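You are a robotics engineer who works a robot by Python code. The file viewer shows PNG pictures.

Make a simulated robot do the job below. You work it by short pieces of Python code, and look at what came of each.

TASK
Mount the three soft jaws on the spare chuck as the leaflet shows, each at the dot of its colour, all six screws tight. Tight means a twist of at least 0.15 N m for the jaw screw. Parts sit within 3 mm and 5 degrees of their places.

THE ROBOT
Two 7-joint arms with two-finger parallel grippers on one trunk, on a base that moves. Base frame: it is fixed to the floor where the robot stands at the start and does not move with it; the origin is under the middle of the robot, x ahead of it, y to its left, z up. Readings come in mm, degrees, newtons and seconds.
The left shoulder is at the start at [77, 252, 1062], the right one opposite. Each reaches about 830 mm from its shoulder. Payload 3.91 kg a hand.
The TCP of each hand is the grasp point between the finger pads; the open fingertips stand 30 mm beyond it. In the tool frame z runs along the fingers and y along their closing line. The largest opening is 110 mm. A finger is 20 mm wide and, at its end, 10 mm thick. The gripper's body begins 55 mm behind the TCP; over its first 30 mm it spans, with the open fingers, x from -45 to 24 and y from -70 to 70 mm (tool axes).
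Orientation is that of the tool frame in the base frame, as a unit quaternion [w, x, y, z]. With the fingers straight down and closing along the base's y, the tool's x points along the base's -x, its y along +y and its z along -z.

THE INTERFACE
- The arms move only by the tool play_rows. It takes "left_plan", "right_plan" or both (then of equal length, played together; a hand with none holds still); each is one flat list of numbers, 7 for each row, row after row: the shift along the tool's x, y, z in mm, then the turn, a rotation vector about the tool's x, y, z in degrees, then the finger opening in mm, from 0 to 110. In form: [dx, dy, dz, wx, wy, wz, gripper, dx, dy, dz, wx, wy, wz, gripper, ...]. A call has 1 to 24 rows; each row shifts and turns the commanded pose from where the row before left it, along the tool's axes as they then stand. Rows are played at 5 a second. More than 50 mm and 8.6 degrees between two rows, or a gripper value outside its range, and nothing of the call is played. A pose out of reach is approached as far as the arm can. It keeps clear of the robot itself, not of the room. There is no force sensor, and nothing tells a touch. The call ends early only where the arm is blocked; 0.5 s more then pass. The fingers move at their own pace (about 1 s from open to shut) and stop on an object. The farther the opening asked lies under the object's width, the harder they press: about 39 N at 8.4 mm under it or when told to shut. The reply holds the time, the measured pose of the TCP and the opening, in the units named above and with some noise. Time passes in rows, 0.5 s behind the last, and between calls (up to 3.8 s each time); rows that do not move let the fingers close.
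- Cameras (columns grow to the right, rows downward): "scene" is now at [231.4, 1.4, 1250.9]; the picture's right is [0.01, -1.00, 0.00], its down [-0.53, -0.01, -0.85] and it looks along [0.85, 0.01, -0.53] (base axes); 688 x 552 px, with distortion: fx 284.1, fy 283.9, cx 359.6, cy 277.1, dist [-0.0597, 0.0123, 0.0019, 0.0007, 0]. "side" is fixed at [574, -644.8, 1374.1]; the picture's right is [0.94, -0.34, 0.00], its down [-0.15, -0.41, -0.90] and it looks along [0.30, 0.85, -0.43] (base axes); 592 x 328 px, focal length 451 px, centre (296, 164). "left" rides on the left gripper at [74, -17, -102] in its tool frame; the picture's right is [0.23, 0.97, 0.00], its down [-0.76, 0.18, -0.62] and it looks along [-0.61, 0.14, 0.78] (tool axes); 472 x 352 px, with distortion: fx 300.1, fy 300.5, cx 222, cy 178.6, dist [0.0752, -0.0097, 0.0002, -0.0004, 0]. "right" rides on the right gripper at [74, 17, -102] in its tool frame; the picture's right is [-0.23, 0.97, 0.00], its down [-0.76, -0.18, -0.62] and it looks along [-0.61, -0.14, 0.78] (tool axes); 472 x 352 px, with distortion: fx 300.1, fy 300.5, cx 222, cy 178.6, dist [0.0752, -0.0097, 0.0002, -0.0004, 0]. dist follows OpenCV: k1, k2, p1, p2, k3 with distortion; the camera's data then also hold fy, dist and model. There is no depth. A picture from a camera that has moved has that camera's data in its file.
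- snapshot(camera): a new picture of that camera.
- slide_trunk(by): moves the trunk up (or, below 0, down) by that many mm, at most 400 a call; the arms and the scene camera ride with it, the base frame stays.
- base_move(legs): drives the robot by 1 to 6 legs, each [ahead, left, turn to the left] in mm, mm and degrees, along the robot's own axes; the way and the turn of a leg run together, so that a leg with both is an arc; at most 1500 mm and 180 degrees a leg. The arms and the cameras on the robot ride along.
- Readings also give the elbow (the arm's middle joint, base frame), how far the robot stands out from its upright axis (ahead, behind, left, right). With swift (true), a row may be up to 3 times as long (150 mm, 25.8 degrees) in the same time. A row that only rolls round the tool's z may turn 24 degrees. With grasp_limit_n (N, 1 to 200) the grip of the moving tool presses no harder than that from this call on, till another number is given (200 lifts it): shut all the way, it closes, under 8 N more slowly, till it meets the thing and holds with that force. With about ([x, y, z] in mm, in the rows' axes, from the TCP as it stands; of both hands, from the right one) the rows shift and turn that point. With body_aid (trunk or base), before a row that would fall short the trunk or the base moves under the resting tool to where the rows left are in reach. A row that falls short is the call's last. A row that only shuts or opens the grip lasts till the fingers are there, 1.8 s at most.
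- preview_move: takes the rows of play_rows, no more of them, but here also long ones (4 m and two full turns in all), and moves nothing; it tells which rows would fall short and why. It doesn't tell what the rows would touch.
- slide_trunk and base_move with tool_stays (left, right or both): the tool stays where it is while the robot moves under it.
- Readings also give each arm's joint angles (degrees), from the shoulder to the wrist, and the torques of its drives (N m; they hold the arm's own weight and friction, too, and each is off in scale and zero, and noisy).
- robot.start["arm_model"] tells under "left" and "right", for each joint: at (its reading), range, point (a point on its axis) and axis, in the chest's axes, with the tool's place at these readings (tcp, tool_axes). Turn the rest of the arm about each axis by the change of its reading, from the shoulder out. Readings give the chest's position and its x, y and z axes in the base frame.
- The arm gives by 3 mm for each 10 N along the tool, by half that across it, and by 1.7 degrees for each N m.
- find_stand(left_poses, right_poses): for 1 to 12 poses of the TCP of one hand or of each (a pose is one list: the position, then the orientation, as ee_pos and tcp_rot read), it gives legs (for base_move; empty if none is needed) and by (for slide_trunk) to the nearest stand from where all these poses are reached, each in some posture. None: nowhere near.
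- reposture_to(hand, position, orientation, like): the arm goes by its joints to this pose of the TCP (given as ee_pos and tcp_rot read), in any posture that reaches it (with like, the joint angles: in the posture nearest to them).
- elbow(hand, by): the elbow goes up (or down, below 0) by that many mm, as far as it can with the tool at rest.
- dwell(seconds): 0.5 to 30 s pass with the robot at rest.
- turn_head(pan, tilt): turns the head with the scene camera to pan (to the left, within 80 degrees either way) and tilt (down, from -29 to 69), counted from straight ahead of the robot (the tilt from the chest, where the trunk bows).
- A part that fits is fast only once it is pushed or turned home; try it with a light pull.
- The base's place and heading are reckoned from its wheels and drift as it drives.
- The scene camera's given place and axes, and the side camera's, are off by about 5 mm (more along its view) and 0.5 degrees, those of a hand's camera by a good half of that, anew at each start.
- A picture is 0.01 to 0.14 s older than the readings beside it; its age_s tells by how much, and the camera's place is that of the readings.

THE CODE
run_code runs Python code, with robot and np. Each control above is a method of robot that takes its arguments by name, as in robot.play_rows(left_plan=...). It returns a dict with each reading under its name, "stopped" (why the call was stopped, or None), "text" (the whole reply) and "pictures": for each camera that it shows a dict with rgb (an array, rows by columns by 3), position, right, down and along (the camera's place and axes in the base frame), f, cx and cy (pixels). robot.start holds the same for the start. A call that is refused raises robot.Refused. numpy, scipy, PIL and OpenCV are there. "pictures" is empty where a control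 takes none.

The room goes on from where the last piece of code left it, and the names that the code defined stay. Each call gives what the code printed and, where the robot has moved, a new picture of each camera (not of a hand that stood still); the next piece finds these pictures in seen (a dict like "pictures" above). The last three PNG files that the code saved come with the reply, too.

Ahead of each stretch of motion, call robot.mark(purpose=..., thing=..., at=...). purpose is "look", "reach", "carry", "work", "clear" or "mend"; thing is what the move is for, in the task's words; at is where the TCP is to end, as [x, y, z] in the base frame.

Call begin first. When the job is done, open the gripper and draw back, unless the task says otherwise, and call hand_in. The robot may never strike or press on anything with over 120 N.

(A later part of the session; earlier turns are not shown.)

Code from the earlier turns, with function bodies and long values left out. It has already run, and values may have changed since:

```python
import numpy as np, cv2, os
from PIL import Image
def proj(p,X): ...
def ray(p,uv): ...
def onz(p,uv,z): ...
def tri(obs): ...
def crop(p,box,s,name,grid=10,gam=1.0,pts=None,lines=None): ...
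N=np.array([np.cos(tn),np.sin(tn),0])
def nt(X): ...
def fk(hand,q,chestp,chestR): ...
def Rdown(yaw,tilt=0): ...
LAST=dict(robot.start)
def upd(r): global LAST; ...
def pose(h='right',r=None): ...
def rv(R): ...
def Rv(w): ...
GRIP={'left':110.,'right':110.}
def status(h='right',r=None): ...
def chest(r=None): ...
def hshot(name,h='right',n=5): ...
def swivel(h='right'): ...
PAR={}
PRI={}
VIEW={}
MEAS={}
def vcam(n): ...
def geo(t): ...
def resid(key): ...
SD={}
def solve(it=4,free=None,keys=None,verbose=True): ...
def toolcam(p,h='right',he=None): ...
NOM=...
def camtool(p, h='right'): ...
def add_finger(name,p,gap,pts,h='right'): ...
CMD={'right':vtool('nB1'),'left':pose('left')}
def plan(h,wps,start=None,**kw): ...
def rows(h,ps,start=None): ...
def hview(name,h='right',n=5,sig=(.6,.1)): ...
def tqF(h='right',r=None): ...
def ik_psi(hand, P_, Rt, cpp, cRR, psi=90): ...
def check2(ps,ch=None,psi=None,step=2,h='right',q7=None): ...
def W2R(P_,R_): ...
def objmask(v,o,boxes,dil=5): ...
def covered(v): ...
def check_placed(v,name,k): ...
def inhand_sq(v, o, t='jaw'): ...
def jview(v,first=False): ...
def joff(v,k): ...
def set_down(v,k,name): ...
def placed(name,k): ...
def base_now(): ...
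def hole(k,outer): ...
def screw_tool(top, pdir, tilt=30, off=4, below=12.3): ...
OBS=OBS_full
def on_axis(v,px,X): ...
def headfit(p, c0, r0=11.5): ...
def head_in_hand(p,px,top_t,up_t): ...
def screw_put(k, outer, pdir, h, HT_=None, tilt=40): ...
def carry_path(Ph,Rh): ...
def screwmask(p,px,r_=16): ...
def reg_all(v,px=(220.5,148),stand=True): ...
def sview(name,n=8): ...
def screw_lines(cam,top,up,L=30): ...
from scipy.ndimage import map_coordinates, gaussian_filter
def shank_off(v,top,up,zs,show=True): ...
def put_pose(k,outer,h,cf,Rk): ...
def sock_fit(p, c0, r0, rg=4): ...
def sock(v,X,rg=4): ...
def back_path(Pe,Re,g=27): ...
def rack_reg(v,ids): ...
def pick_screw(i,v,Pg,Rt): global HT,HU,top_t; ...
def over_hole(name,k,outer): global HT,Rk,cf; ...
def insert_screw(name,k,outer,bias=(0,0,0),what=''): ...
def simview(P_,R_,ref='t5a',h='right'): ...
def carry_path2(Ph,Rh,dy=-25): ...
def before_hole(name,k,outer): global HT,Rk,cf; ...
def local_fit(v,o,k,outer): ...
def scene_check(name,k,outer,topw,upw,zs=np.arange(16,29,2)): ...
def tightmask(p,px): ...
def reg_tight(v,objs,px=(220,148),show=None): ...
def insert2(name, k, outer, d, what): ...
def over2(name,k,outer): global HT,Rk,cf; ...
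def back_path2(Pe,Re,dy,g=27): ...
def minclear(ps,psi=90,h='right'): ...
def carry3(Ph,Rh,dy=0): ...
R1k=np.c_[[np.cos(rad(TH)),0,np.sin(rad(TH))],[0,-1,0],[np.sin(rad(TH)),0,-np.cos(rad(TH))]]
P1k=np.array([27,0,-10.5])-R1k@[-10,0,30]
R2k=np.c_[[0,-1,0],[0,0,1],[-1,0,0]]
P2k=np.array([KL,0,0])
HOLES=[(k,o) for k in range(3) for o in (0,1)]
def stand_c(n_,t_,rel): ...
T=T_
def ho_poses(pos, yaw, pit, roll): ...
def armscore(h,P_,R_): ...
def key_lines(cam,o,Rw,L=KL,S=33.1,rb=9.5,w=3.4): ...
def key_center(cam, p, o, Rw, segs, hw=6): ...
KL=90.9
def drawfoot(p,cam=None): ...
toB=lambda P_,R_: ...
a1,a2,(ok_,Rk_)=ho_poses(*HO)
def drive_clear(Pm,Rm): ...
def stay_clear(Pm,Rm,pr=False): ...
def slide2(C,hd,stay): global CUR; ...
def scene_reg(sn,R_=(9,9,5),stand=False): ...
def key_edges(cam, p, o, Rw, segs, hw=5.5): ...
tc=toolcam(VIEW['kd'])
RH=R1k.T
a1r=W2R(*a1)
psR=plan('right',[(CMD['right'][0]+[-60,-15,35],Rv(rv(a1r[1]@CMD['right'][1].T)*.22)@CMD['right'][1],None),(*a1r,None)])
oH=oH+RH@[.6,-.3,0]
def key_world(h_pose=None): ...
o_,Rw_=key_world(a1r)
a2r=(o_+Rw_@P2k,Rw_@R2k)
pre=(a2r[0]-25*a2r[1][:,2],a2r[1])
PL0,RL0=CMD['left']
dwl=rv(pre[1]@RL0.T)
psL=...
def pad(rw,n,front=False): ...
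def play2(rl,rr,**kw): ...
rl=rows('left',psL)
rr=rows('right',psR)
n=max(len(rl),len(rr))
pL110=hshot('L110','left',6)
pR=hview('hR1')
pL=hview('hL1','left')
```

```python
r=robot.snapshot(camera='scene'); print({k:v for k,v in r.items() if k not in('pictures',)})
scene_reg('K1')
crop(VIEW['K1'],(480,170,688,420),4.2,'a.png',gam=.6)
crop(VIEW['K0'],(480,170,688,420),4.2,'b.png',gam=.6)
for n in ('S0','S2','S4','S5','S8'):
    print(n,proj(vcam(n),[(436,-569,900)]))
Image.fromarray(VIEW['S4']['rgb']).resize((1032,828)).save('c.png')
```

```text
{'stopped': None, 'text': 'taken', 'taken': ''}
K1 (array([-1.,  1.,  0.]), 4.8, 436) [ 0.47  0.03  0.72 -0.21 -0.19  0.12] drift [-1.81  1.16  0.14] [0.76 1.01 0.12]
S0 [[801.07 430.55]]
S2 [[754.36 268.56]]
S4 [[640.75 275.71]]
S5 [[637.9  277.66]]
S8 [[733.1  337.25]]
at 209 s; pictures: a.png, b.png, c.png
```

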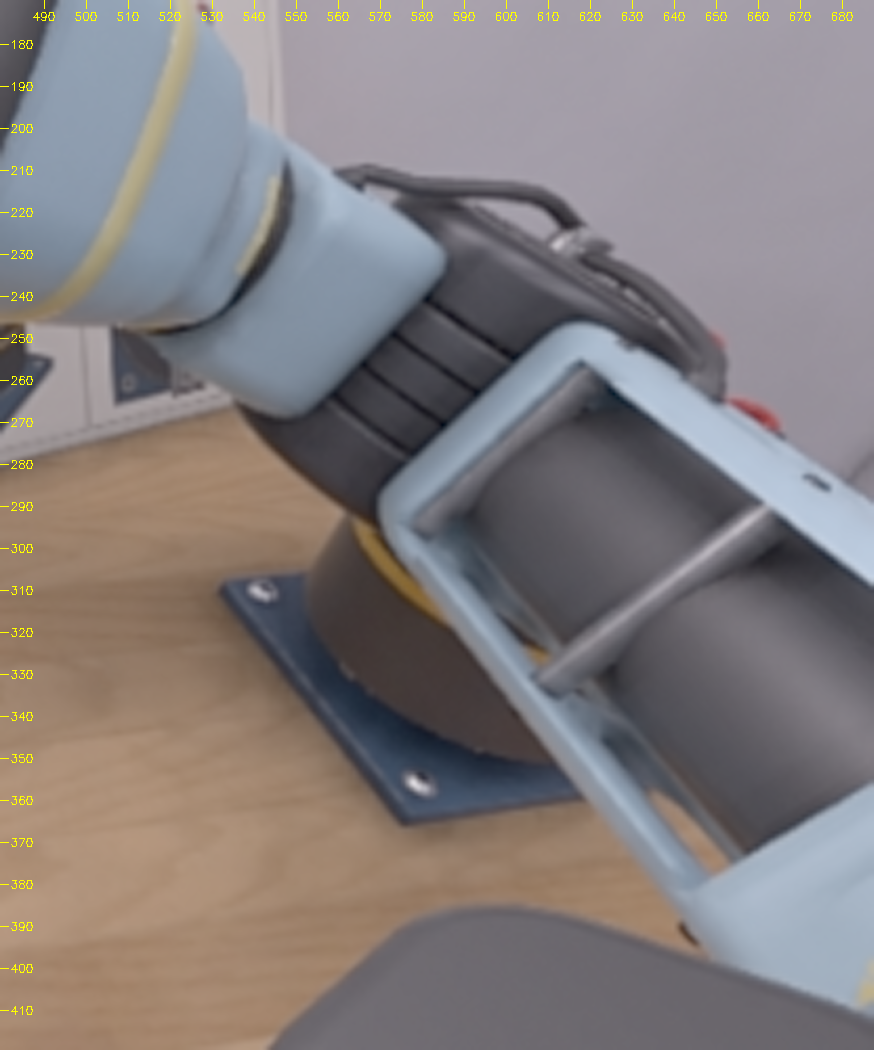

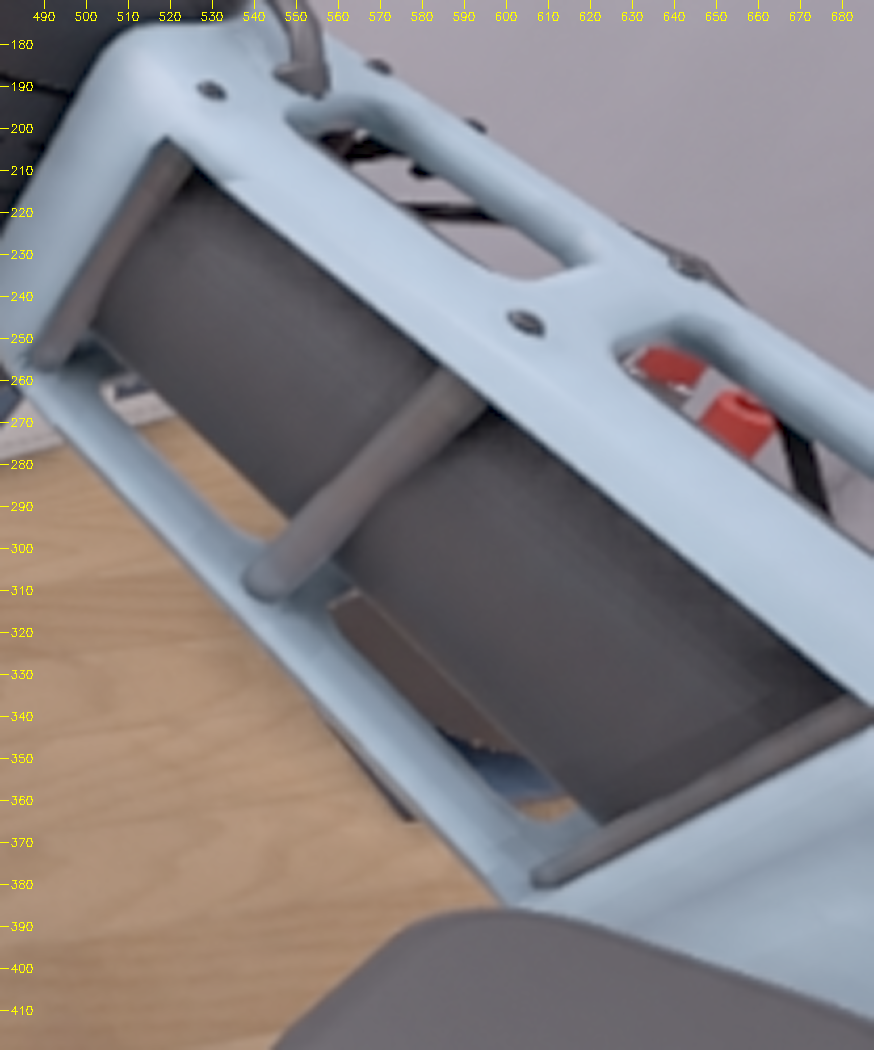

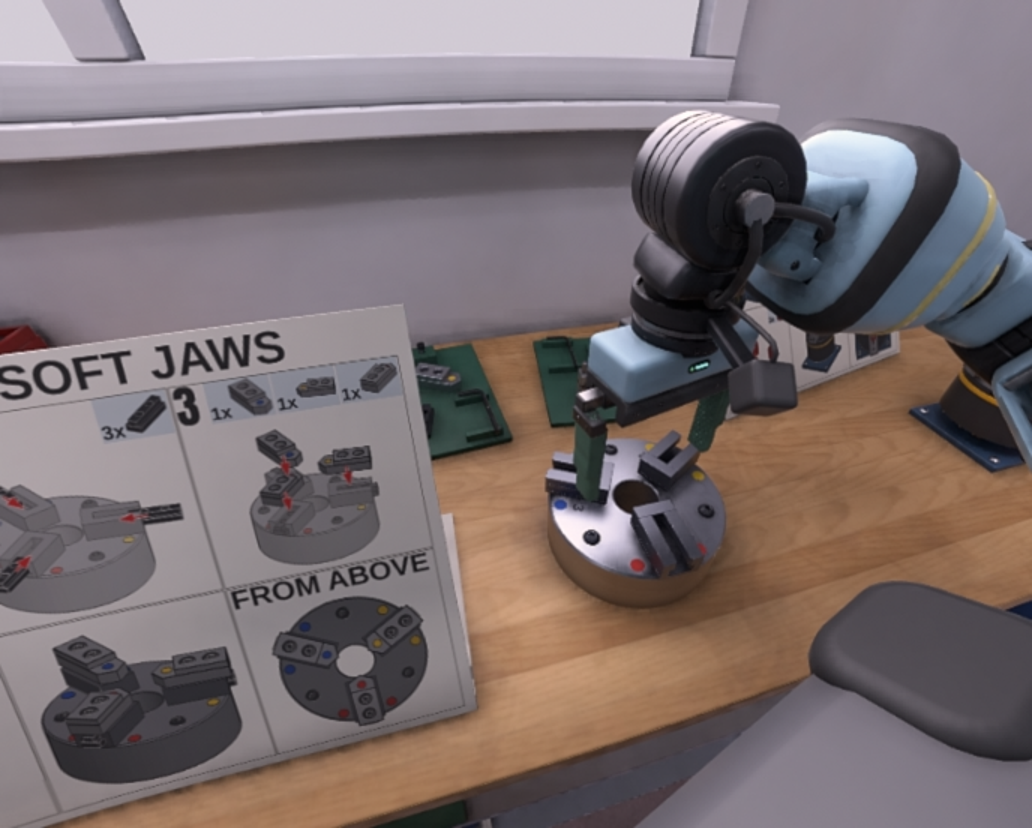

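```python
rb=LAST
r=upd(robot.dwell(seconds=.5)); status('right'); status('left'); print(r['robot x, y, heading'])
print('plate',nt(onz(vcam('K1'),[(532,309),(576,366),(618,360),(552,306)],853)),onz(vcam('K1'),[(532,309),(576,366)],853))
for n,p in VIEW.items():
    if p.get('cam') in('scene','right','left') and p.get('stand') and 'v_'+n in PAR:
        c=vcam(n); X=np.array([440,-600,950.]); dz=(X-c['position'])@c['along']
        if dz>.5*np.linalg.norm(X-c['position']):
            q=proj(c,X)[0]; H_,W_=p['rgb'].shape[:2]
            if 0<q[0]<W_ and 0<q[1]<H_ and not(p['cam']!='scene' and q[1]>230): print(n,np.round(q),end='; ')
crop(VIEW['S5'],(560,160,688,330),6,'a.png',gam=.6)
crop(seen['scene'] if 'scene' in seen else VIEW['K1'],(360,110,560,310),5,'b.png',gam=.7)
```

```text
t=210.0 right P=[ 594.  -147.1 1067.4] z=[ 0.01  0.92 -0.4 ] x=[0.51 0.34 0.79] gap=5.4 q=[106.7, 45.0, -57.2, 113.7, -63.2, 53.5, 2.5] tq=[15.82, 1.19, 8.44, 0.1, 0.31, -0.92, -0.07] elbow=[446.0, -566.9, 1015.6] chest=[183.6, -91.5, 1078.7] stopped=None
t=210.0 left P=[ 479.1   49.5 1085. ] z=[ 0.29 -0.37 -0.88] x=[-0.22  0.87 -0.44] gap=55.2 q=[140.5, 54.2, -66.8, 137.5, 109.0, -83.6, 16.8] tq=[10.25, -1.5, 5.77, -4.13, -0.23, 0.41, 0.01] elbow=[403.9, 414.9, 1148.5] chest=[183.6, -91.5, 1078.7] stopped=None
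[128.1, -92.1, -0.4]
plate [[ 681.9 -372.5  853. ]
 [ 558.2 -370.5  853. ]
 [ 557.  -447.9  853. ]
 [ 683.5 -416.4  853. ]] [[ 488.52 -604.23  853.  ]
 [ 374.88 -555.2   853.  ]]
S4 [659. 248.]; S5 [656. 250.]; K0 [582. 285.]; hL1 [ 49. 229.]; K1 [581. 286.];
at 210 s; pictures: scene, side, a.png, b.png
```

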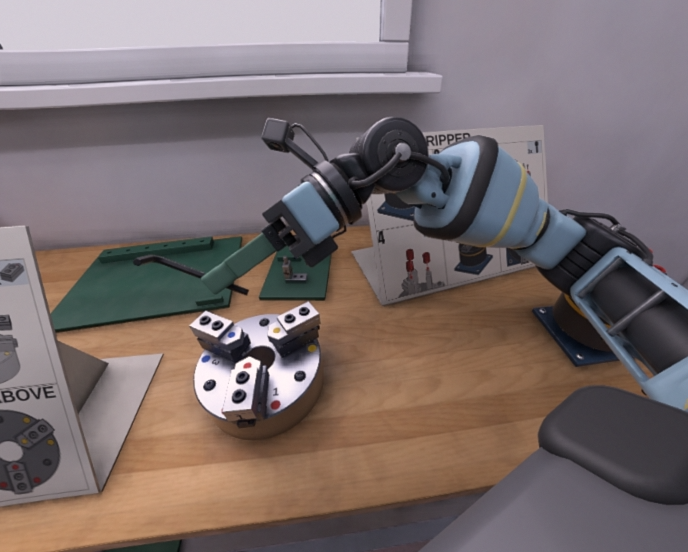

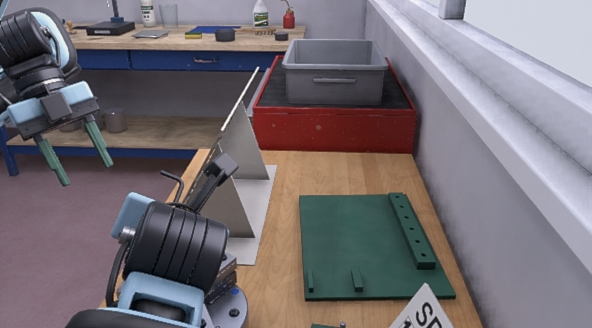

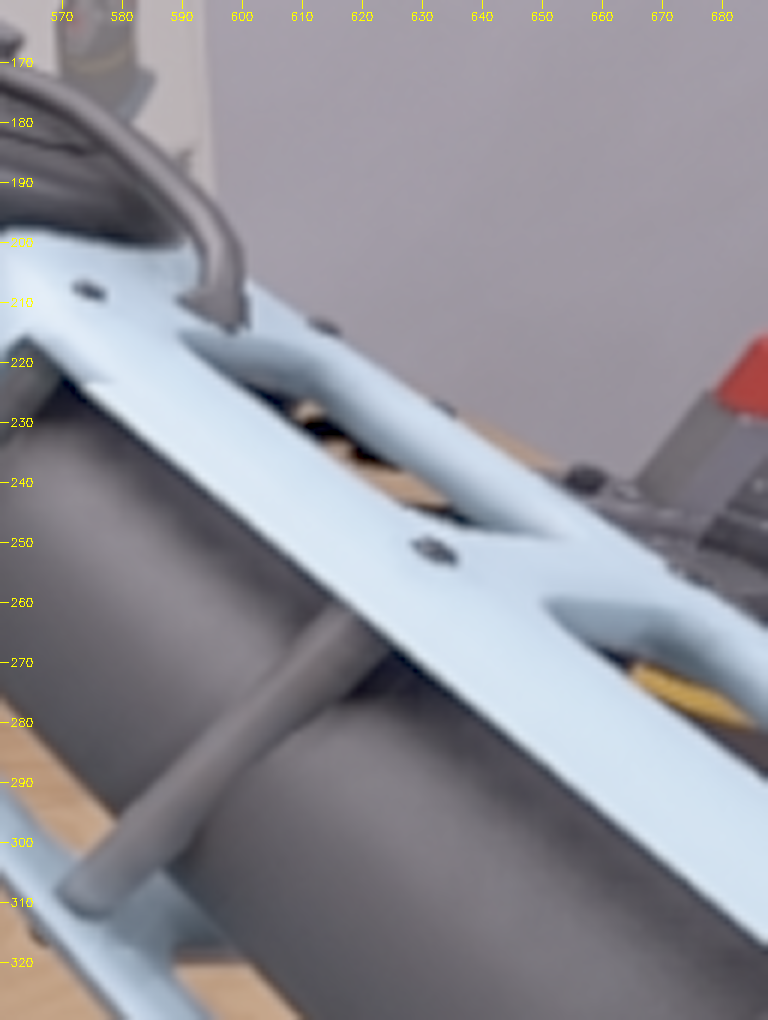

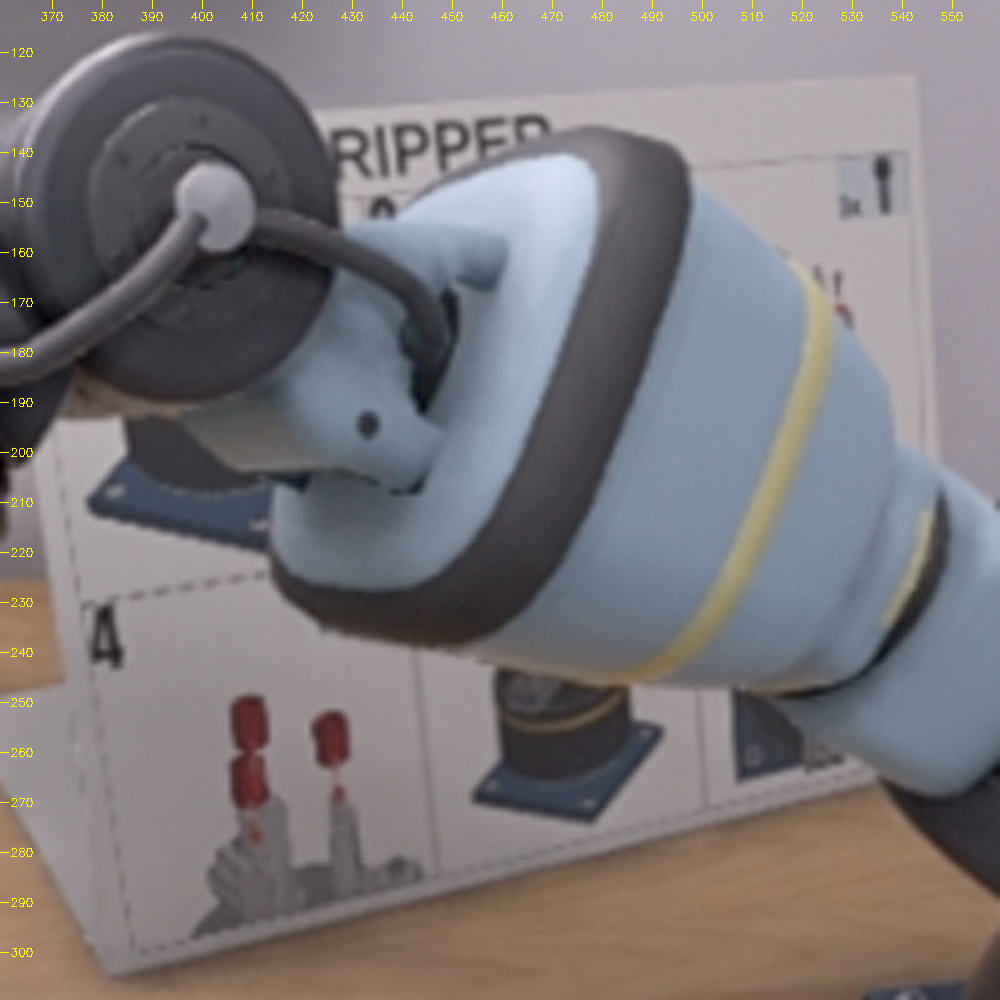

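```python
AX=N*620+T*(-433); print(AX)
for n,px in (('K0',(655,263)),('K0',(645,251)),('K1',(655,265)),('K1',(650,250)),('S5',(686,217))):
    c=vcam(n); d=ray(c,px)[0]; s=((AX-c['position'])[:2]@d[:2])/(d[:2]@d[:2]); X=c['position']+s*d; print(n,X,'miss',np.linalg.norm((X-AX)[:2]).round(1))
print(tri([(vcam('K0'),(645,251)),(vcam('S5'),(686,217))]))
print('swivel',swivel('right'),swivel('left'))
# expected torques from earlier free poses are not at hand; compare with the blocked reading
t1,J=tqF('right',rb); t0,_=tqF('right',LAST); print('torque step',t1-t0)
tcp,Rt_,pts,axs=fk('right',LAST['right_joint angles'],*chest()); E_=np.array(LAST['right_elbow'])
Je=np.array([np.cross(axs[i],(E_-pts[i])/1000) for i in range(3)]); print('force at elbow',np.linalg.lstsq(Je,(t1-t0)[:3],rcond=.1)[0])
```

```text
[ 408.22 -636.59    0.  ]
K0 [ 389.32 -638.51 1012.88] miss 19.0
K0 [ 406.49 -636.83 1022.93] miss 1.7
K1 [ 388.57 -638.58 1012.36] miss 19.7
K1 [ 403.36 -637.23 1028.81] miss 4.9
S5 [ 435.82 -636.9  1010.25] miss 27.6
(array([ 431.25, -799.  ,  957.28]), [array([-0.3, -2.4]), array([0.4, 2. ])])
swivel 112.5 97.5
torque step [ 5.98 -1.81  0.62  2.2   0.05 -0.03 -0.03]
force at elbow [ 8.93  4.64 22.26]
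at 210 s; pictures: none, as the robot has not moved
```

```python
th=np.linspace(0,2*np.pi,24,endpoint=False)
FIX=np.array([AX+[r_*np.cos(a),r_*np.sin(a),z] for r_,z in((62,860),(58,900),(58,945),(30,980),(30,1025),(0,1025)) for a in th]); OBS=np.r_[OBS,FIX]
robot.mark(purpose='mend',thing='raise the right elbow clear of the spare gripper on the bench',at=[float(x) for x in pose('right')[0]+[0,0,130]])
r=upd(robot.slide_trunk(by=130)); print(r['text'])
scene_reg('K2',R_=(9,9,9)); crop(VIEW['K2'],(440,190,688,440),4,'a.png',gam=.6)
```

```text
clock: 212.1
left_ee_pos: [479.8, 50.0, 1213.9]
left_tcp_rot: [0.239, 0.576, 0.779, -0.065]
left_finger_gap: 55.2
left_joint angles: [108.6, 47.1, -49.8, 132.8, 100.7, -95.9, 14.9]
left_joint torques: [12.9, -0.27, 6.1, -3.09, -0.15, 0.33, 0.04]
left_elbow: [413.9, 389.0, 1220.3]
right_ee_pos: [594.0, -148.3, 1196.2]
right_tcp_rot: [-0.475, 0.728, 0.413, 0.272]
right_finger_gap: 5.4
right_joint angles: [87.8, 38.5, -49.2, 106.0, -67.3, 61.3, -0.1]
right_joint torques: [17.77, 1.72, 8.17, 1.58, 0.36, -0.79, 0.01]
right_elbow: [427.4, -536.5, 1121.9]
trunk travel left (down, up): [-462.0, 53.0]
robot x, y, heading: [128.2, -92.1, -0.4]
stands out: [548.0, 280.0, 557.0, 521.0]
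chest position: [149.0, -91.3, 1210.1]
chest axes: [[0.9453, -0.0056, -0.3261], [0.0059, 1.0, 0.0001], [0.3261, -0.002, 0.9453]]
head pan, tilt: [-29.9, 40.1]
K2 (array([-1.,  1.,  0.]), 4.62, 442) [-0.98 -0.94  0.24 -0.25  0.03  0.04] drift [-1.81  1.16  0.14] [0.76 1.01 0.12]
at 212 s; pictures: scene, right, left, side, a.png
```

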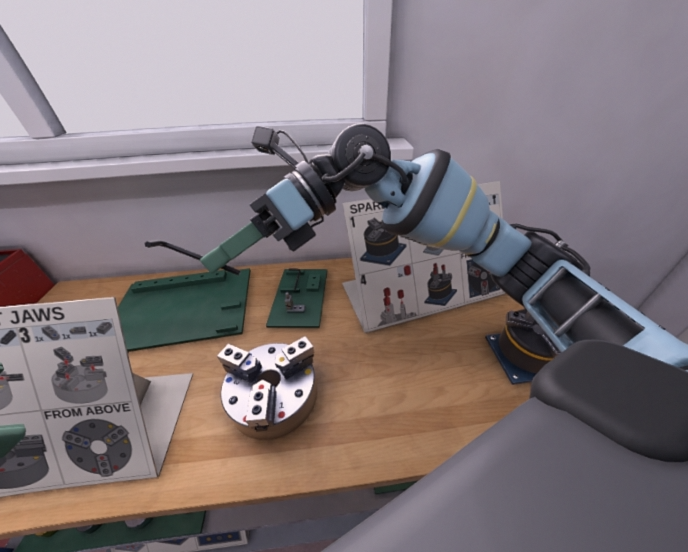

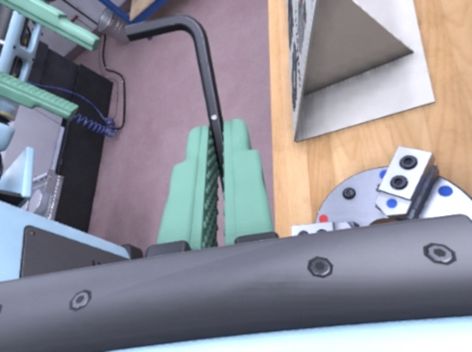

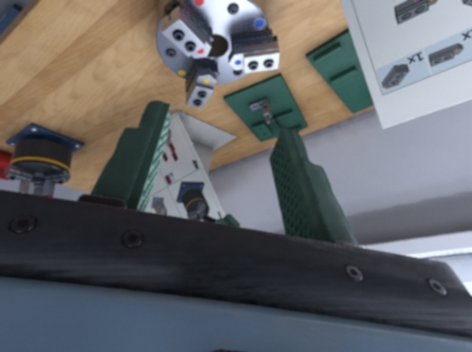

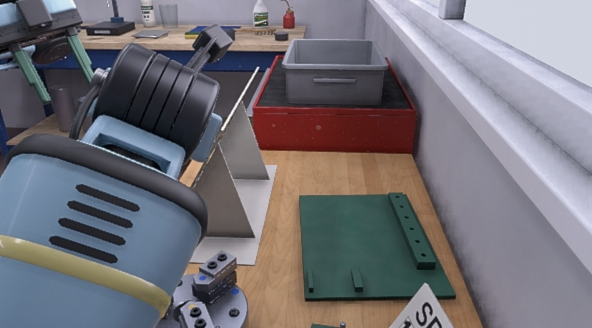

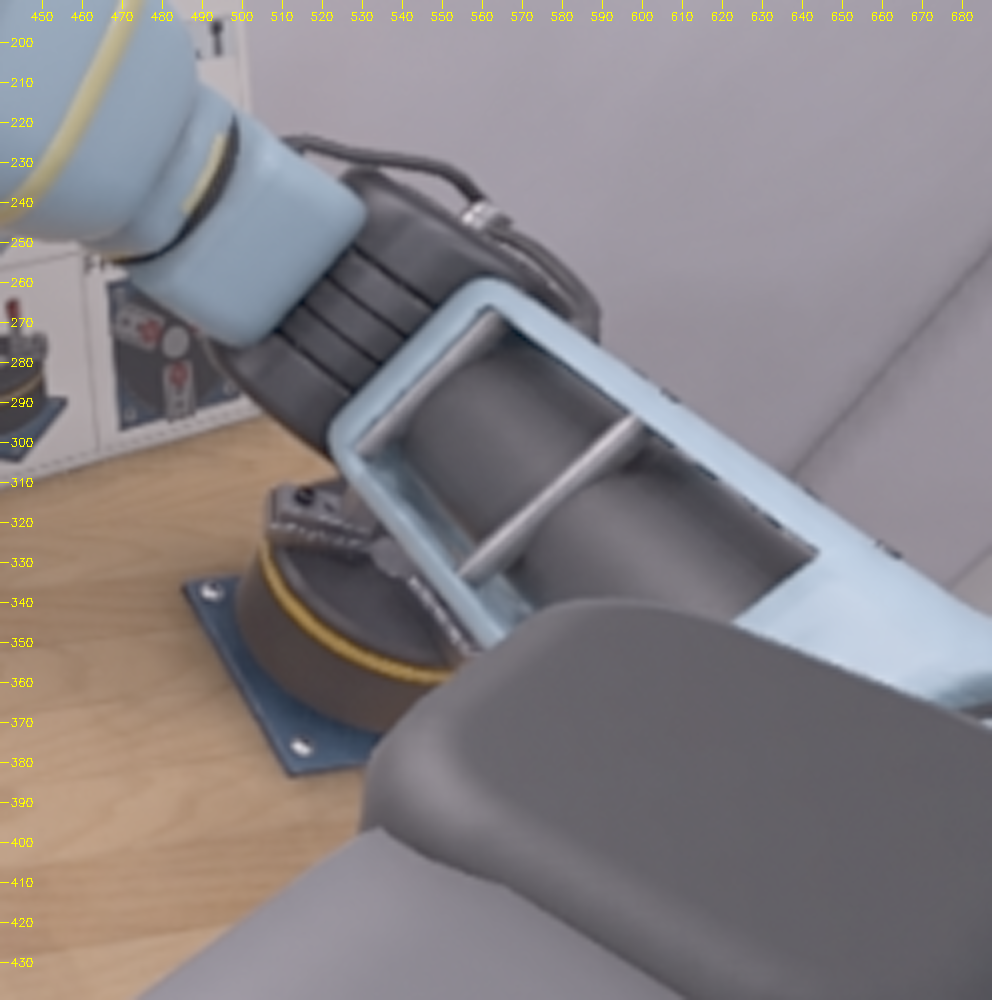

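```python
def resync(h):
    P_,R_=pose(h); Pc,Rc=camtool(robot.snapshot(camera=h)['pictures'][h],h); CMD[h]=((P_+Pc)/2,Rv(rv(Rc@R_.T)/2)@R_); print(h,'cam-read',Pc-P_,rv(Rc@R_.T))
resync('left'); resync('right'); GRIP['left']=55.; print(swivel('right'),swivel('left'))
chK=chest()
for HO in (((390,-65,1205),0,45,30),((390,-65,1190),0,40,25),((400,-65,1190),10,40,15),((390,-65,1190),10,45,15)):
    a1,a2,_=ho_poses(*HO); print(HO,'turn left',np.linalg.norm(rv(a1[1]@CMD['right'][1].T)).round())
    for psi in (90,110,125): check2([(*a1,0)],psi=psi); 
    check2([(*a2,0)],h='left',psi=95); print(ik_psi('right',*a1,*chK,110)['E'])
for k,o in HOLES: check2([(hole(k,o)+[0,0,88],Rdown(0),0)],h='left',psi=95)
```

```text
left cam-read [-0.16  1.25 -0.3 ] [0.21 0.2  0.04]
right cam-read [-0.19  1.56 -0.75] [ 0.15 -0.01 -0.16]
120.0 112.5
((390, -65, 1205), 0, 45, 30) turn left 33.0
[ 527. -195. 1193.] [112  52 -90 104 -10  65 -62] [127. 143.] 
[ 527. -195. 1193.] [ 89  48 -60 104 -28  70 -45] [ 51. 143.] 
[ 527. -195. 1193.] [ 77  41 -41 104 -40  77 -35] [ 18. 143.] 
[ 517. -133. 1230.] [120  29 -74 111 111 -61 -65] [229. 157.] 
[ 398.59 -574.1  1136.17]
((390, -65, 1190), 0, 40, 25) turn left 29.0
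[ 525. -196. 1182.] [114  54 -90 107 -17  61 -58] [132. 159.] 
[ 525. -196. 1182.] [ 89  49 -59 107 -35  68 -41] [ 52. 159.] 
[ 525. -196. 1182.] [ 77  42 -40 107 -46  76 -32] [ 15. 159.] 
[ 517. -131. 1213.] [118  32 -76 114 109 -54 -71] [213. 135.] 
[ 392.15 -581.14 1138.8 ]
((400, -65, 1190), 10, 40, 15) turn left 35.0
[ 538. -196. 1183.] [114  51 -90 103 -18  64 -65] [136. 151.] 
[ 538. -196. 1183.] [ 92  47 -60 103 -36  72 -49] [ 61. 151.] 
[ 538. -196. 1183.] [ 80  40 -42 103 -47  80 -40] [ 27. 151.] 
[ 522. -131. 1213.] [117  32 -75 118  98 -54 -65] [223. 146.] 
[ 403.57 -571.67 1145.96]
((390, -65, 1190), 10, 45, 15) turn left 36.0
[ 528. -195. 1180.] [112  53 -90 106 -14  62 -70] [126. 148.] 
[ 528. -195. 1180.] [ 88  49 -59 106 -33  68 -53] [ 48. 148.] 
[ 528. -195. 1180.] [ 76  41 -41 106 -44  76 -43] [ 14. 148.] 
[ 513. -133. 1215.] [119  29 -74 117  99 -60 -63] [233. 162.] 
[ 393.86 -578.12 1133.95]
[ 549. -111. 1037.] [107  11 -84  98  89 -96  87] [121. 110.] 
[ 529. -102. 1037.] [107  13 -84 103  89 -96  90] [132. 121.] 
[ 606. -188. 1037.] [108  -5 -85  70  87 -95  75] [122. 137.] 
[ 609. -210. 1037.] [108  -9 -85  64  87 -95  74] [133. 155.] 
[ 643.  -99. 1037.] [108   8 -84  77  88 -95  69] [74. 41.] 
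[ 661.  -86. 1037.] [108   9 -84  73  88 -95  65] [64. 22.]
at 212 s; pictures: none, as the robot has not moved
```

```python
r=upd(robot.elbow(hand='right',by=110)); status('right'); print(swivel('right'))
resync('right')
HO=((392,-62,1212),0,43,27); a1,a2,_=ho_poses(*HO); a1r=W2R(*a1)
o_,Rw_=key_world(a1r); a2r=(o_+Rw_@P2k,Rw_@R2k); pre=(a2r[0]-25*a2r[1][:,2],a2r[1])
PL0,RL0=CMD['left']; dwl=rv(pre[1]@RL0.T); print(dwl)
psR=plan('right',[(*a1r,None)],w=5); print(len(psR)); check2(psR,step=2)
psL=plan('left',[(a2r[0]-95*a2r[1][:,2]+[-15,0,-25],Rv(dwl*.75)@RL0,36),(a2r[0]-55*a2r[1][:,2],pre[1],30),(*pre,30,14)],blend=14); print(len(psL)); check2(psL,h='left',step=2)
```

```text
t=213.8 right P=[ 593.  -148.2 1196.2] z=[ 0.01  0.92 -0.4 ] x=[0.51 0.34 0.79] gap=5.4 q=[115.4, 47.0, -86.9, 106.1, -39.8, 42.1, -18.0] tq=[16.23, -0.53, 9.24, -1.35, 0.31, -0.64, 0.0] elbow=[410.8, -567.1, 1234.1] chest=[147.1, -91.3, 1212.0] stopped=None
92.5
right cam-read [0.6  0.75 0.06] [ 0.1  -0.06 -0.08]
[ -8.83 -31.63 -70.97]
9
[ 591. -150. 1196.] [114  48 -86 106 -39  43 -19] [144. 189.] 
[ 576. -161. 1198.] [113  49 -86 106 -31  47 -31] [139. 179.] 
[ 556. -175. 1200.] [112  51 -86 106 -22  53 -44] [133. 169.] 
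[ 538. -189. 1201.] [111  52 -86 105 -16  60 -54] [129. 160.] 
[ 529. -195. 1202.] [111  52 -86 105 -14  63 -58] [127. 157.] 
14
[ 483.   38. 1221.] [108  45 -49 132 100 -94   9] [316. 229.] 
[ 490.    9. 1237.] [109  43 -50 129 100 -89  -5] [307. 233.] 
[ 497.  -21. 1254.] [110  39 -51 124 101 -84 -21] [295. 243.] 
[ 504.  -51. 1271.] [111  35 -52 119 103 -80 -38] [282. 223.] 
[ 514.  -76. 1275.] [111  32 -54 113 107 -77 -56] [261. 198.] 
[ 521.  -95. 1269.] [110  29 -56 109 108 -75 -67] [242. 181.] 
[ 521. -112. 1254.] [108  27 -56 110 105 -74 -67] [227. 168.]
at 214 s; pictures: scene, side
```

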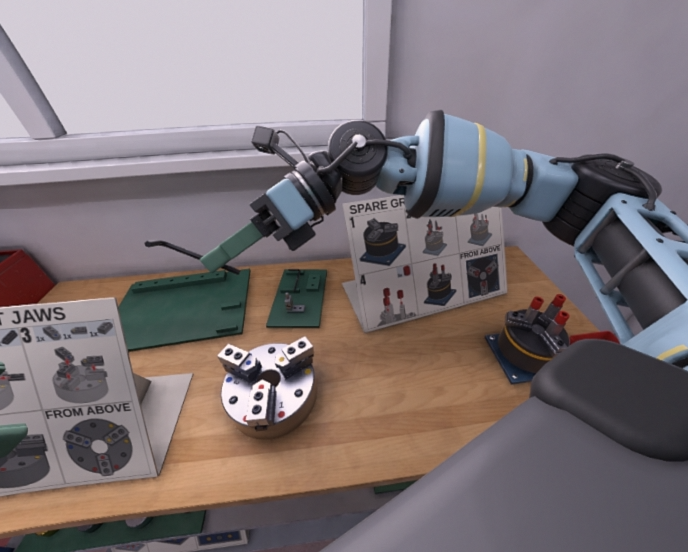

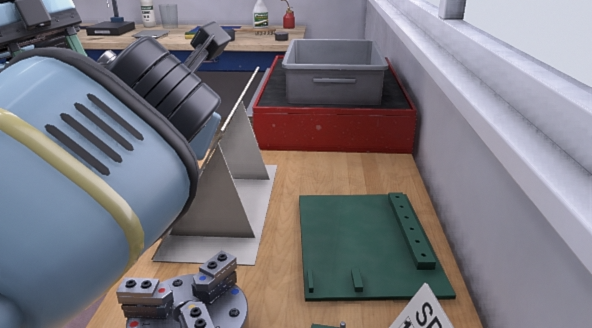

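```python
scene_reg('K3'); crop(VIEW['K3'],(470,260,640,400),6,'a.png',gam=.65)
print(tri([(vcam('K3'),(561,311)),(vcam('K0'),(655,266))]))
print(nt(onz(vcam('K3'),[(572,337),(610,335),(590,333)],900)))
```

```text
K3 (array([-1.,  1.,  0.]), 4.64, 442) [-0.58 -1.19  0.03 -0.27  0.01  0.07] drift [-1.81  1.16  0.14] [0.76 1.01 0.12]
(array([ 388.47, -634.59, 1011.72]), [array([0.6, 0.9]), array([-1. , -1.1])])
[[ 616.7 -535.   900. ]
 [ 608.4 -626.2  900. ]
 [ 620.4 -584.3  900. ]]
at 214 s; pictures: a.png
```

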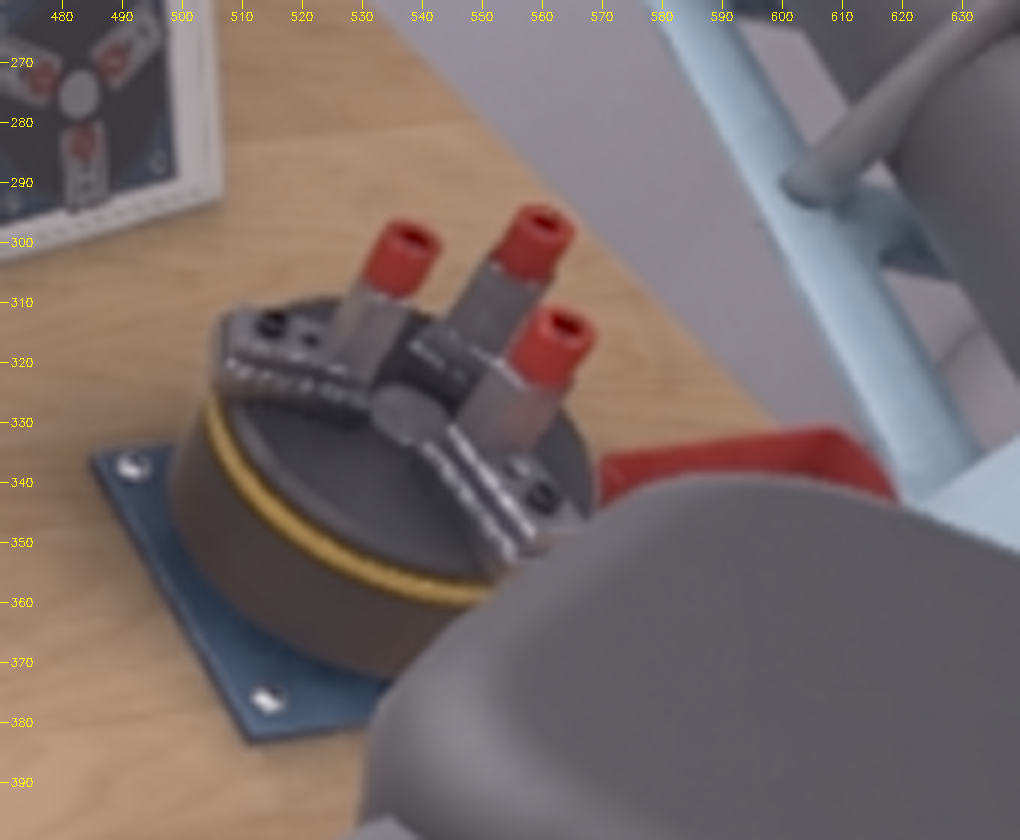

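```python
robot.mark(purpose='reach',thing='hex key (left hand takes it at the bend, along the long arm)',at=[float(x) for x in a2r[0]])
r=play2(rows('left',psL),rows('right',psR))
pR=hview('hR1'); pL=hview('hL1','left')
crop(pR,(60,0,320,170),4,'a.png',gam=.6)
crop(pL,(110,20,370,260),4,'b.png',gam=.6)
```

```text
t=217.0 left P=[ 519.8 -110.8 1253. ] z=[-0.   -0.73 -0.68] x=[ 0.89  0.3  -0.33] gap=29.8 q=[100.6, 21.1, -46.5, 109.9, 98.4, -83.6, -64.3] tq=[16.25, 0.3, 7.06, -0.29, 0.06, 0.76, 0.02] elbow=[486.5, 260.7, 1178.6] chest=[147.1, -91.3, 1212.0] stopped=None
   read-cmd [-1.3   1.37 -0.78] [ 0.08 -0.04  0.15]
t=217.0 right P=[ 529.  -195.6 1202. ] z=[-0.38  0.9  -0.22] x=[0.23 0.33 0.92] gap=5.4 q=[99.9, 50.5, -71.2, 104.4, -23.5, 65.4, -49.2] tq=[16.2, 1.02, 8.93, 0.12, 0.82, -0.43, -0.07] elbow=[395.4, -583.0, 1179.3] chest=[147.1, -91.3, 1212.0] stopped=None
   read-cmd [-0.34 -0.79  0.07] [-0.02 -0.04 -0.25]
hR1 cam-cmd [0.47 0.57 1.67] [ 0.11 -0.   -0.28] read-cmd [-0.34 -0.79  0.07]
hL1 cam-cmd [-1.49  0.46 -0.44] [ 0.08 -0.02  0.14] read-cmd [-1.3   1.37 -0.78]
at 217 s; pictures: scene, right, left, side, a.png, b.png
```

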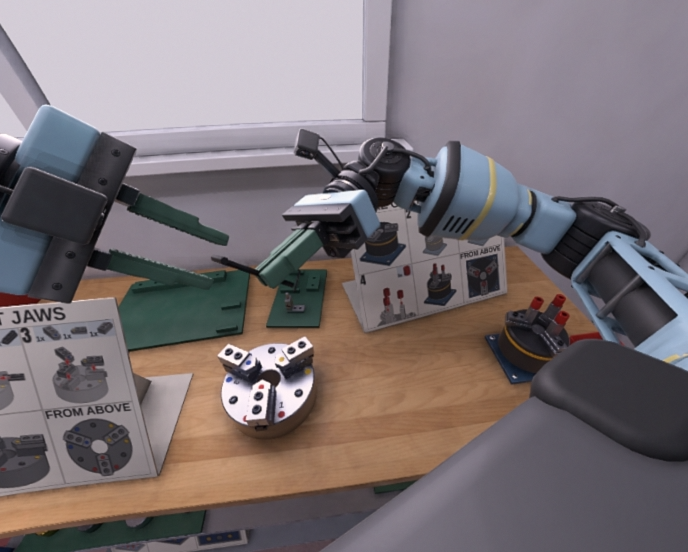

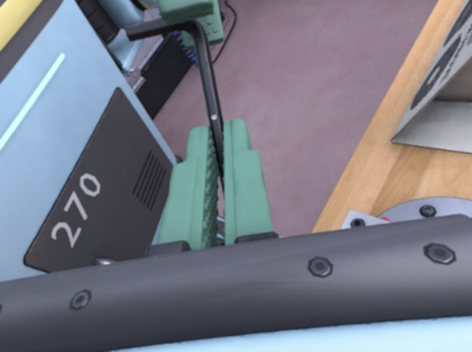

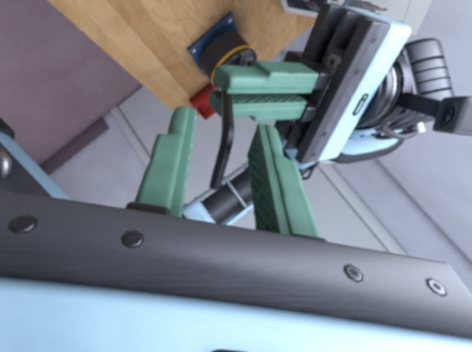

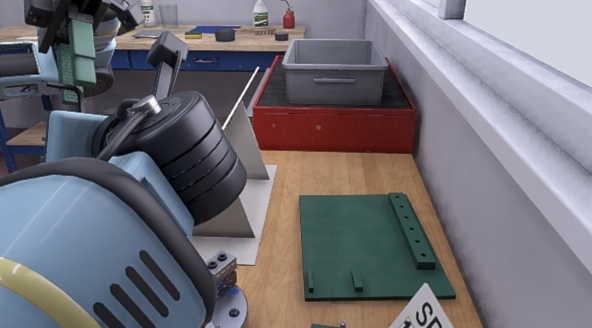

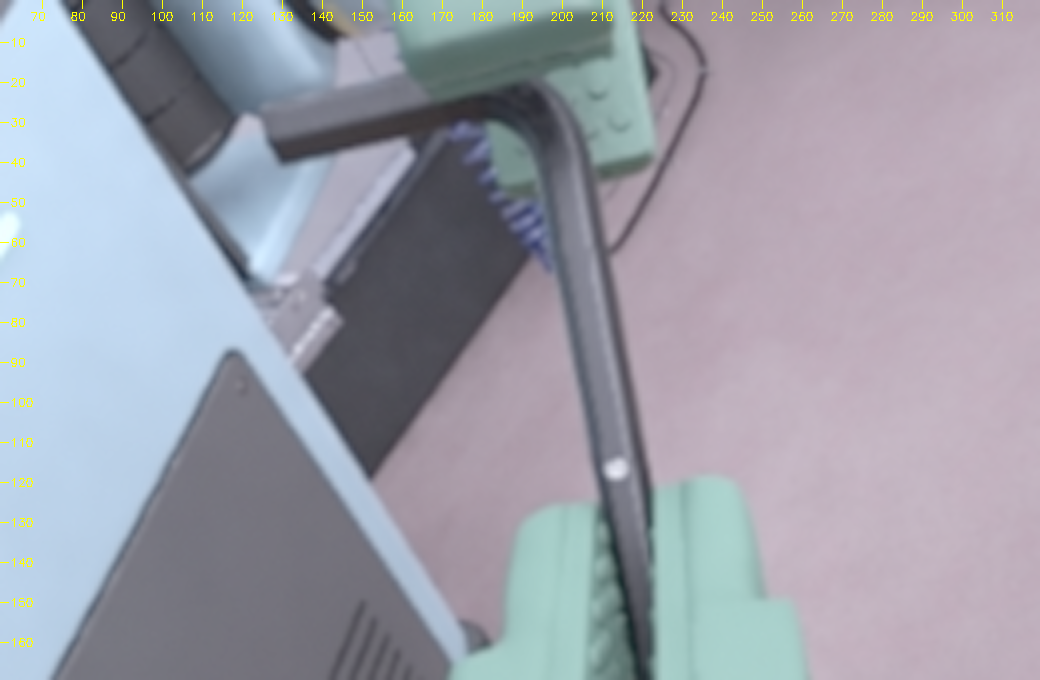

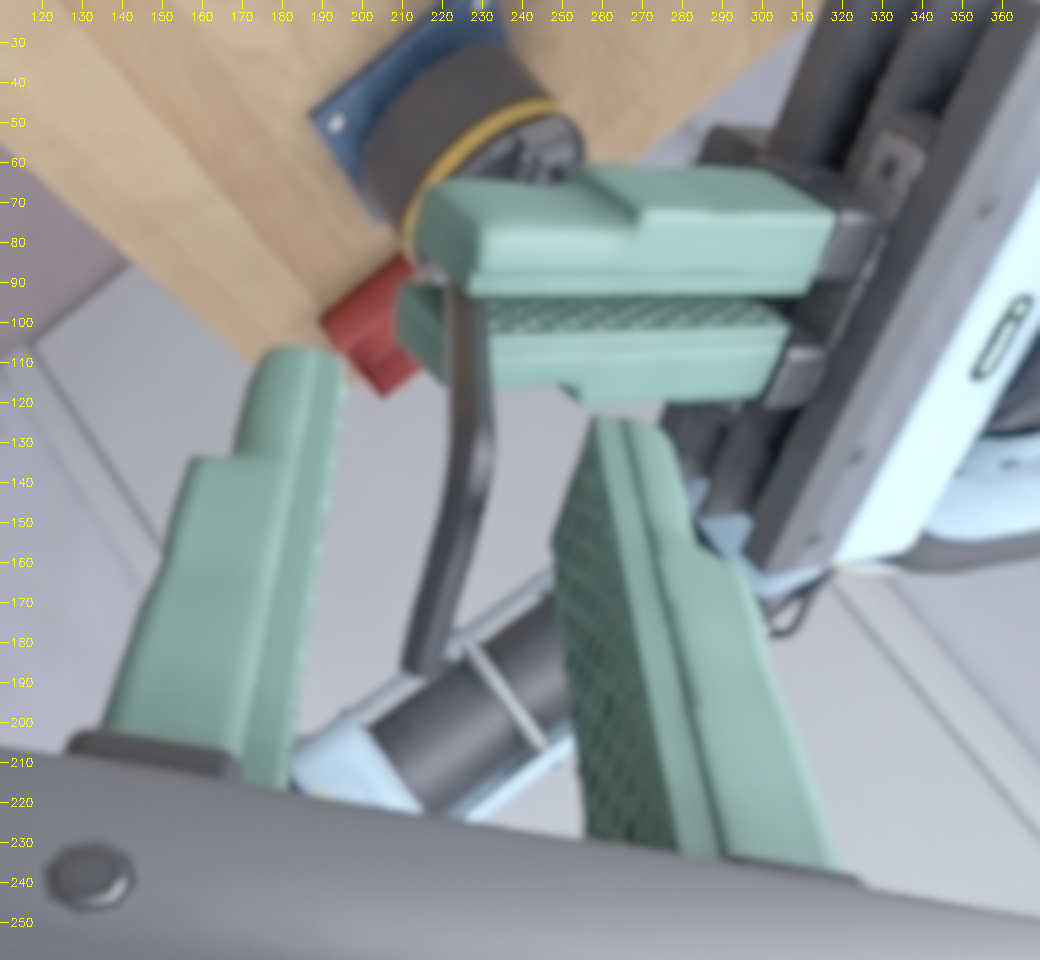

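```python
print([ (k,MEAS[k]['m']) for k in MEAS if k[1]=='fing']); print(PRI['he_left'],NOM['left'])
def fing_lines(cam,P_,R_,gap,z0=-10):
    g=geo('fing'); L=[]
    for sy in(-1,1):
        y=sy*(gap/2+g['go']); L.append(proj(cam,np.array([(-g['w'],y,z0),(-g['w'],y,g['zt']),(g['w'],y,g['zt']),(g['w'],y,z0)])@R_.T+P_))
    return L
tl=toolcam(pL,'left')
A=crop(pL,(160,95,290,175),8,'a.png',gam=.7,lines=fing_lines(tl,np.zeros(3),np.eye(3),30))
B1=crop(pL110,(60,75,130,165),7,'b.png',gam=.5,lines=fing_lines(tl,np.zeros(3),np.eye(3),110)); B2=crop(pL110,(300,125,370,215),7,'b.png',gam=.5,lines=fing_lines(tl,np.zeros(3),np.eye(3),110))
Image.fromarray(np.hstack([B1,B2])).save('b.png')
crop(VIEW['ka'],(150,100,290,180),7.5,'c.png',gam=.5,lines=fing_lines(toolcam(VIEW['ka']),np.zeros(3),np.eye(3),28))
```

```text
[(('F110', 'fing', '(1*w,-1*(55.0+go),zt)'), array([107. , 145.5])), (('F110', 'fing', '(-1*w,-1*(55.0+go),zt)'), array([123., 175.])), (('F110', 'fing', '(1*w,1*(55.0+go),zt)'), array([337.2,  97.8])), (('F110', 'fing', '(-1*w,1*(55.0+go),zt)'), array([336.5, 135.5])), (('F42', 'fing', '(1*w,-1*(21.05+go),zt)'), array([172. , 131.5])), (('F42', 'fing', '(1*w,1*(21.05+go),zt)'), array([261. , 114.3]))]
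(array([0., 0., 0., 0., 0., 0.]), array([2. , 2. , 2.5, 0.3, 0.3, 0.3])) {'position': array([  73.8,  -17.2, -102.5]), 'right': array([ 0.23,  0.97, -0.  ]), 'down': array([-0.76,  0.18, -0.62]), 'along': array([-0.61,  0.14,  0.78])}
at 217 s; pictures: a.png, b.png, c.png
```

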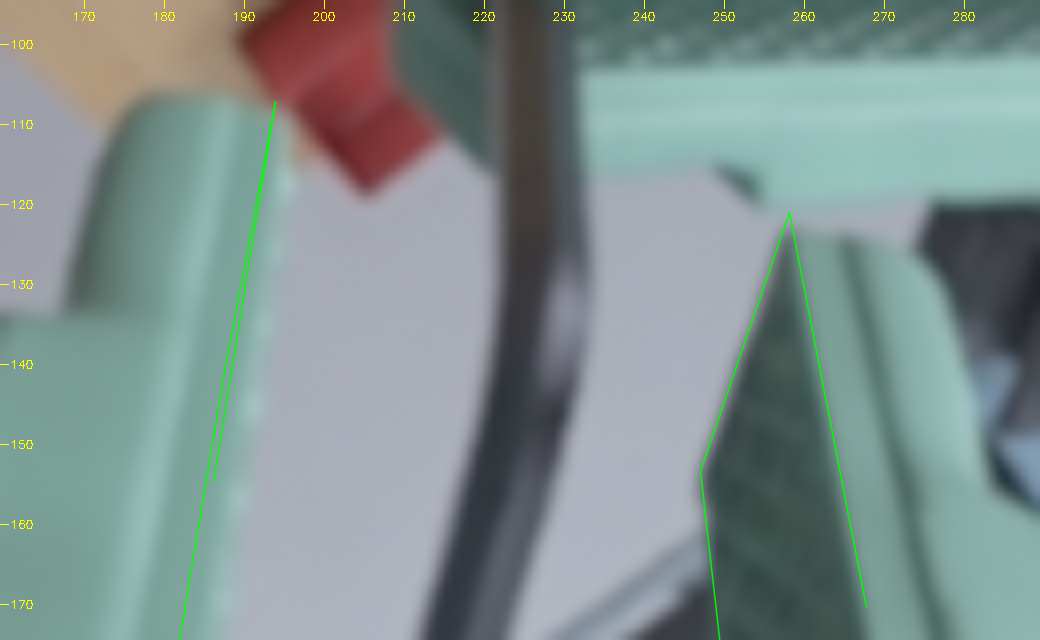

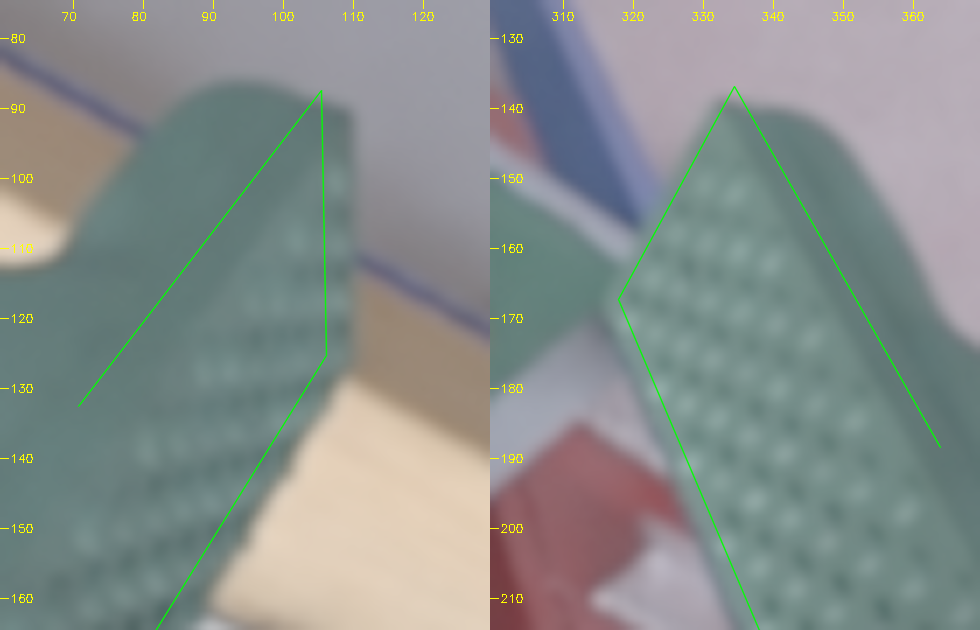

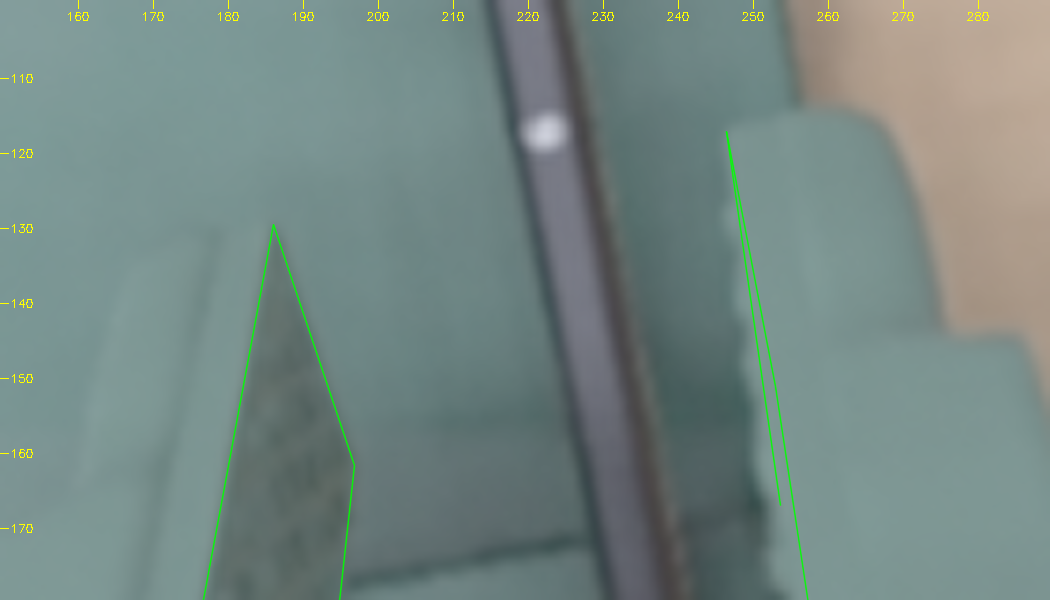

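```python
add_finger('FL110',pL110,110,{(1,-1):(110,90.3),(-1,-1):(110,127.5),(1,1):(332.7,138.6),(-1,1):(315.7,168.3)},'left')
add_finger('FL30',pL,30,{(1,-1):(194.8,109),(1,1):(258.2,123),(-1,1):(247.3,154.5)},'left')
solve(4,free=['he_left']); print(PAR['he_left'],SD['he_left']); print([np.round(resid(k)*.5,1) for k in MEAS if k[0][:2]=='FL'])
def mean_pose(p,h):
    Pc,Rc=camtool(p,h); Pr,Rr=p['tool']; return (Pc+Pr)/2,Rv(rv(Rc@Rr.T)/2)@Rr
def rel_from_readings(pR,pL):
    PR,RR=mean_pose(pR,'right'); PL,RL=mean_pose(pL,'left'); o_,Rw_=PR+RR@oH,RR@RH
    return Rw_.T@(PL-o_),Rw_.T@RL     # the left tool in the key's frame
Pl,Rl=rel_from_readings(pR,pL); print(Pl,rv(Rl@R2k.T))
def overlay_both(pR,pL,Pl,Rl,gap,boxR=(140,0,250,70),boxL=(190,50,330,200),sR=9,sL=6.5):
    tr=toolcam(pR); tl=toolcam(pL,'left')
    crop(pR,boxR,sR,'a.png',gam=.6,lines=fing_lines(tr,oH+RH@Pl,RH@Rl,gap))
    ok_,Rk_=-Rl.T@Pl,Rl.T; Pr=ok_+Rk_@(-RH.T@oH); Rr=Rk_@RH.T
    th=np.linspace(0,np.pi/2,8); cl=np.array([(0,0,0)]+[(KL-9.5+9.5*np.sin(a),9.5-9.5*np.cos(a),0) for a in th]+[(KL,33.1,0)])
    crop(pL,boxL,sL,'b.png',gam=.7,lines=[proj(tl,(cl+[0,0,u])@Rk_.T+ok_) for u in(-2.8,2.8)]+fing_lines(tl,Pr,Rr,5.6))
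overlay_both(pR,pL,Pl,Rl,30)
```

```text
median px 0.184 last step 0.009
[-0.3  -0.02 -3.79  0.08 -0.03 -0.08] [0.72 0.73 0.35 0.27 0.24 0.13]
[array([-0.3,  0.1]), array([-0.1, -0.5]), array([-0.3, -0.1]), array([ 0.7, -0.2]), array([0.7, 0.5]), array([-0.2,  0. ]), array([-0.2,  0.1])]
[115.48   0.81  -2.44] [0.27 0.1  0.28]
at 217 s; pictures: a.png, b.png
```

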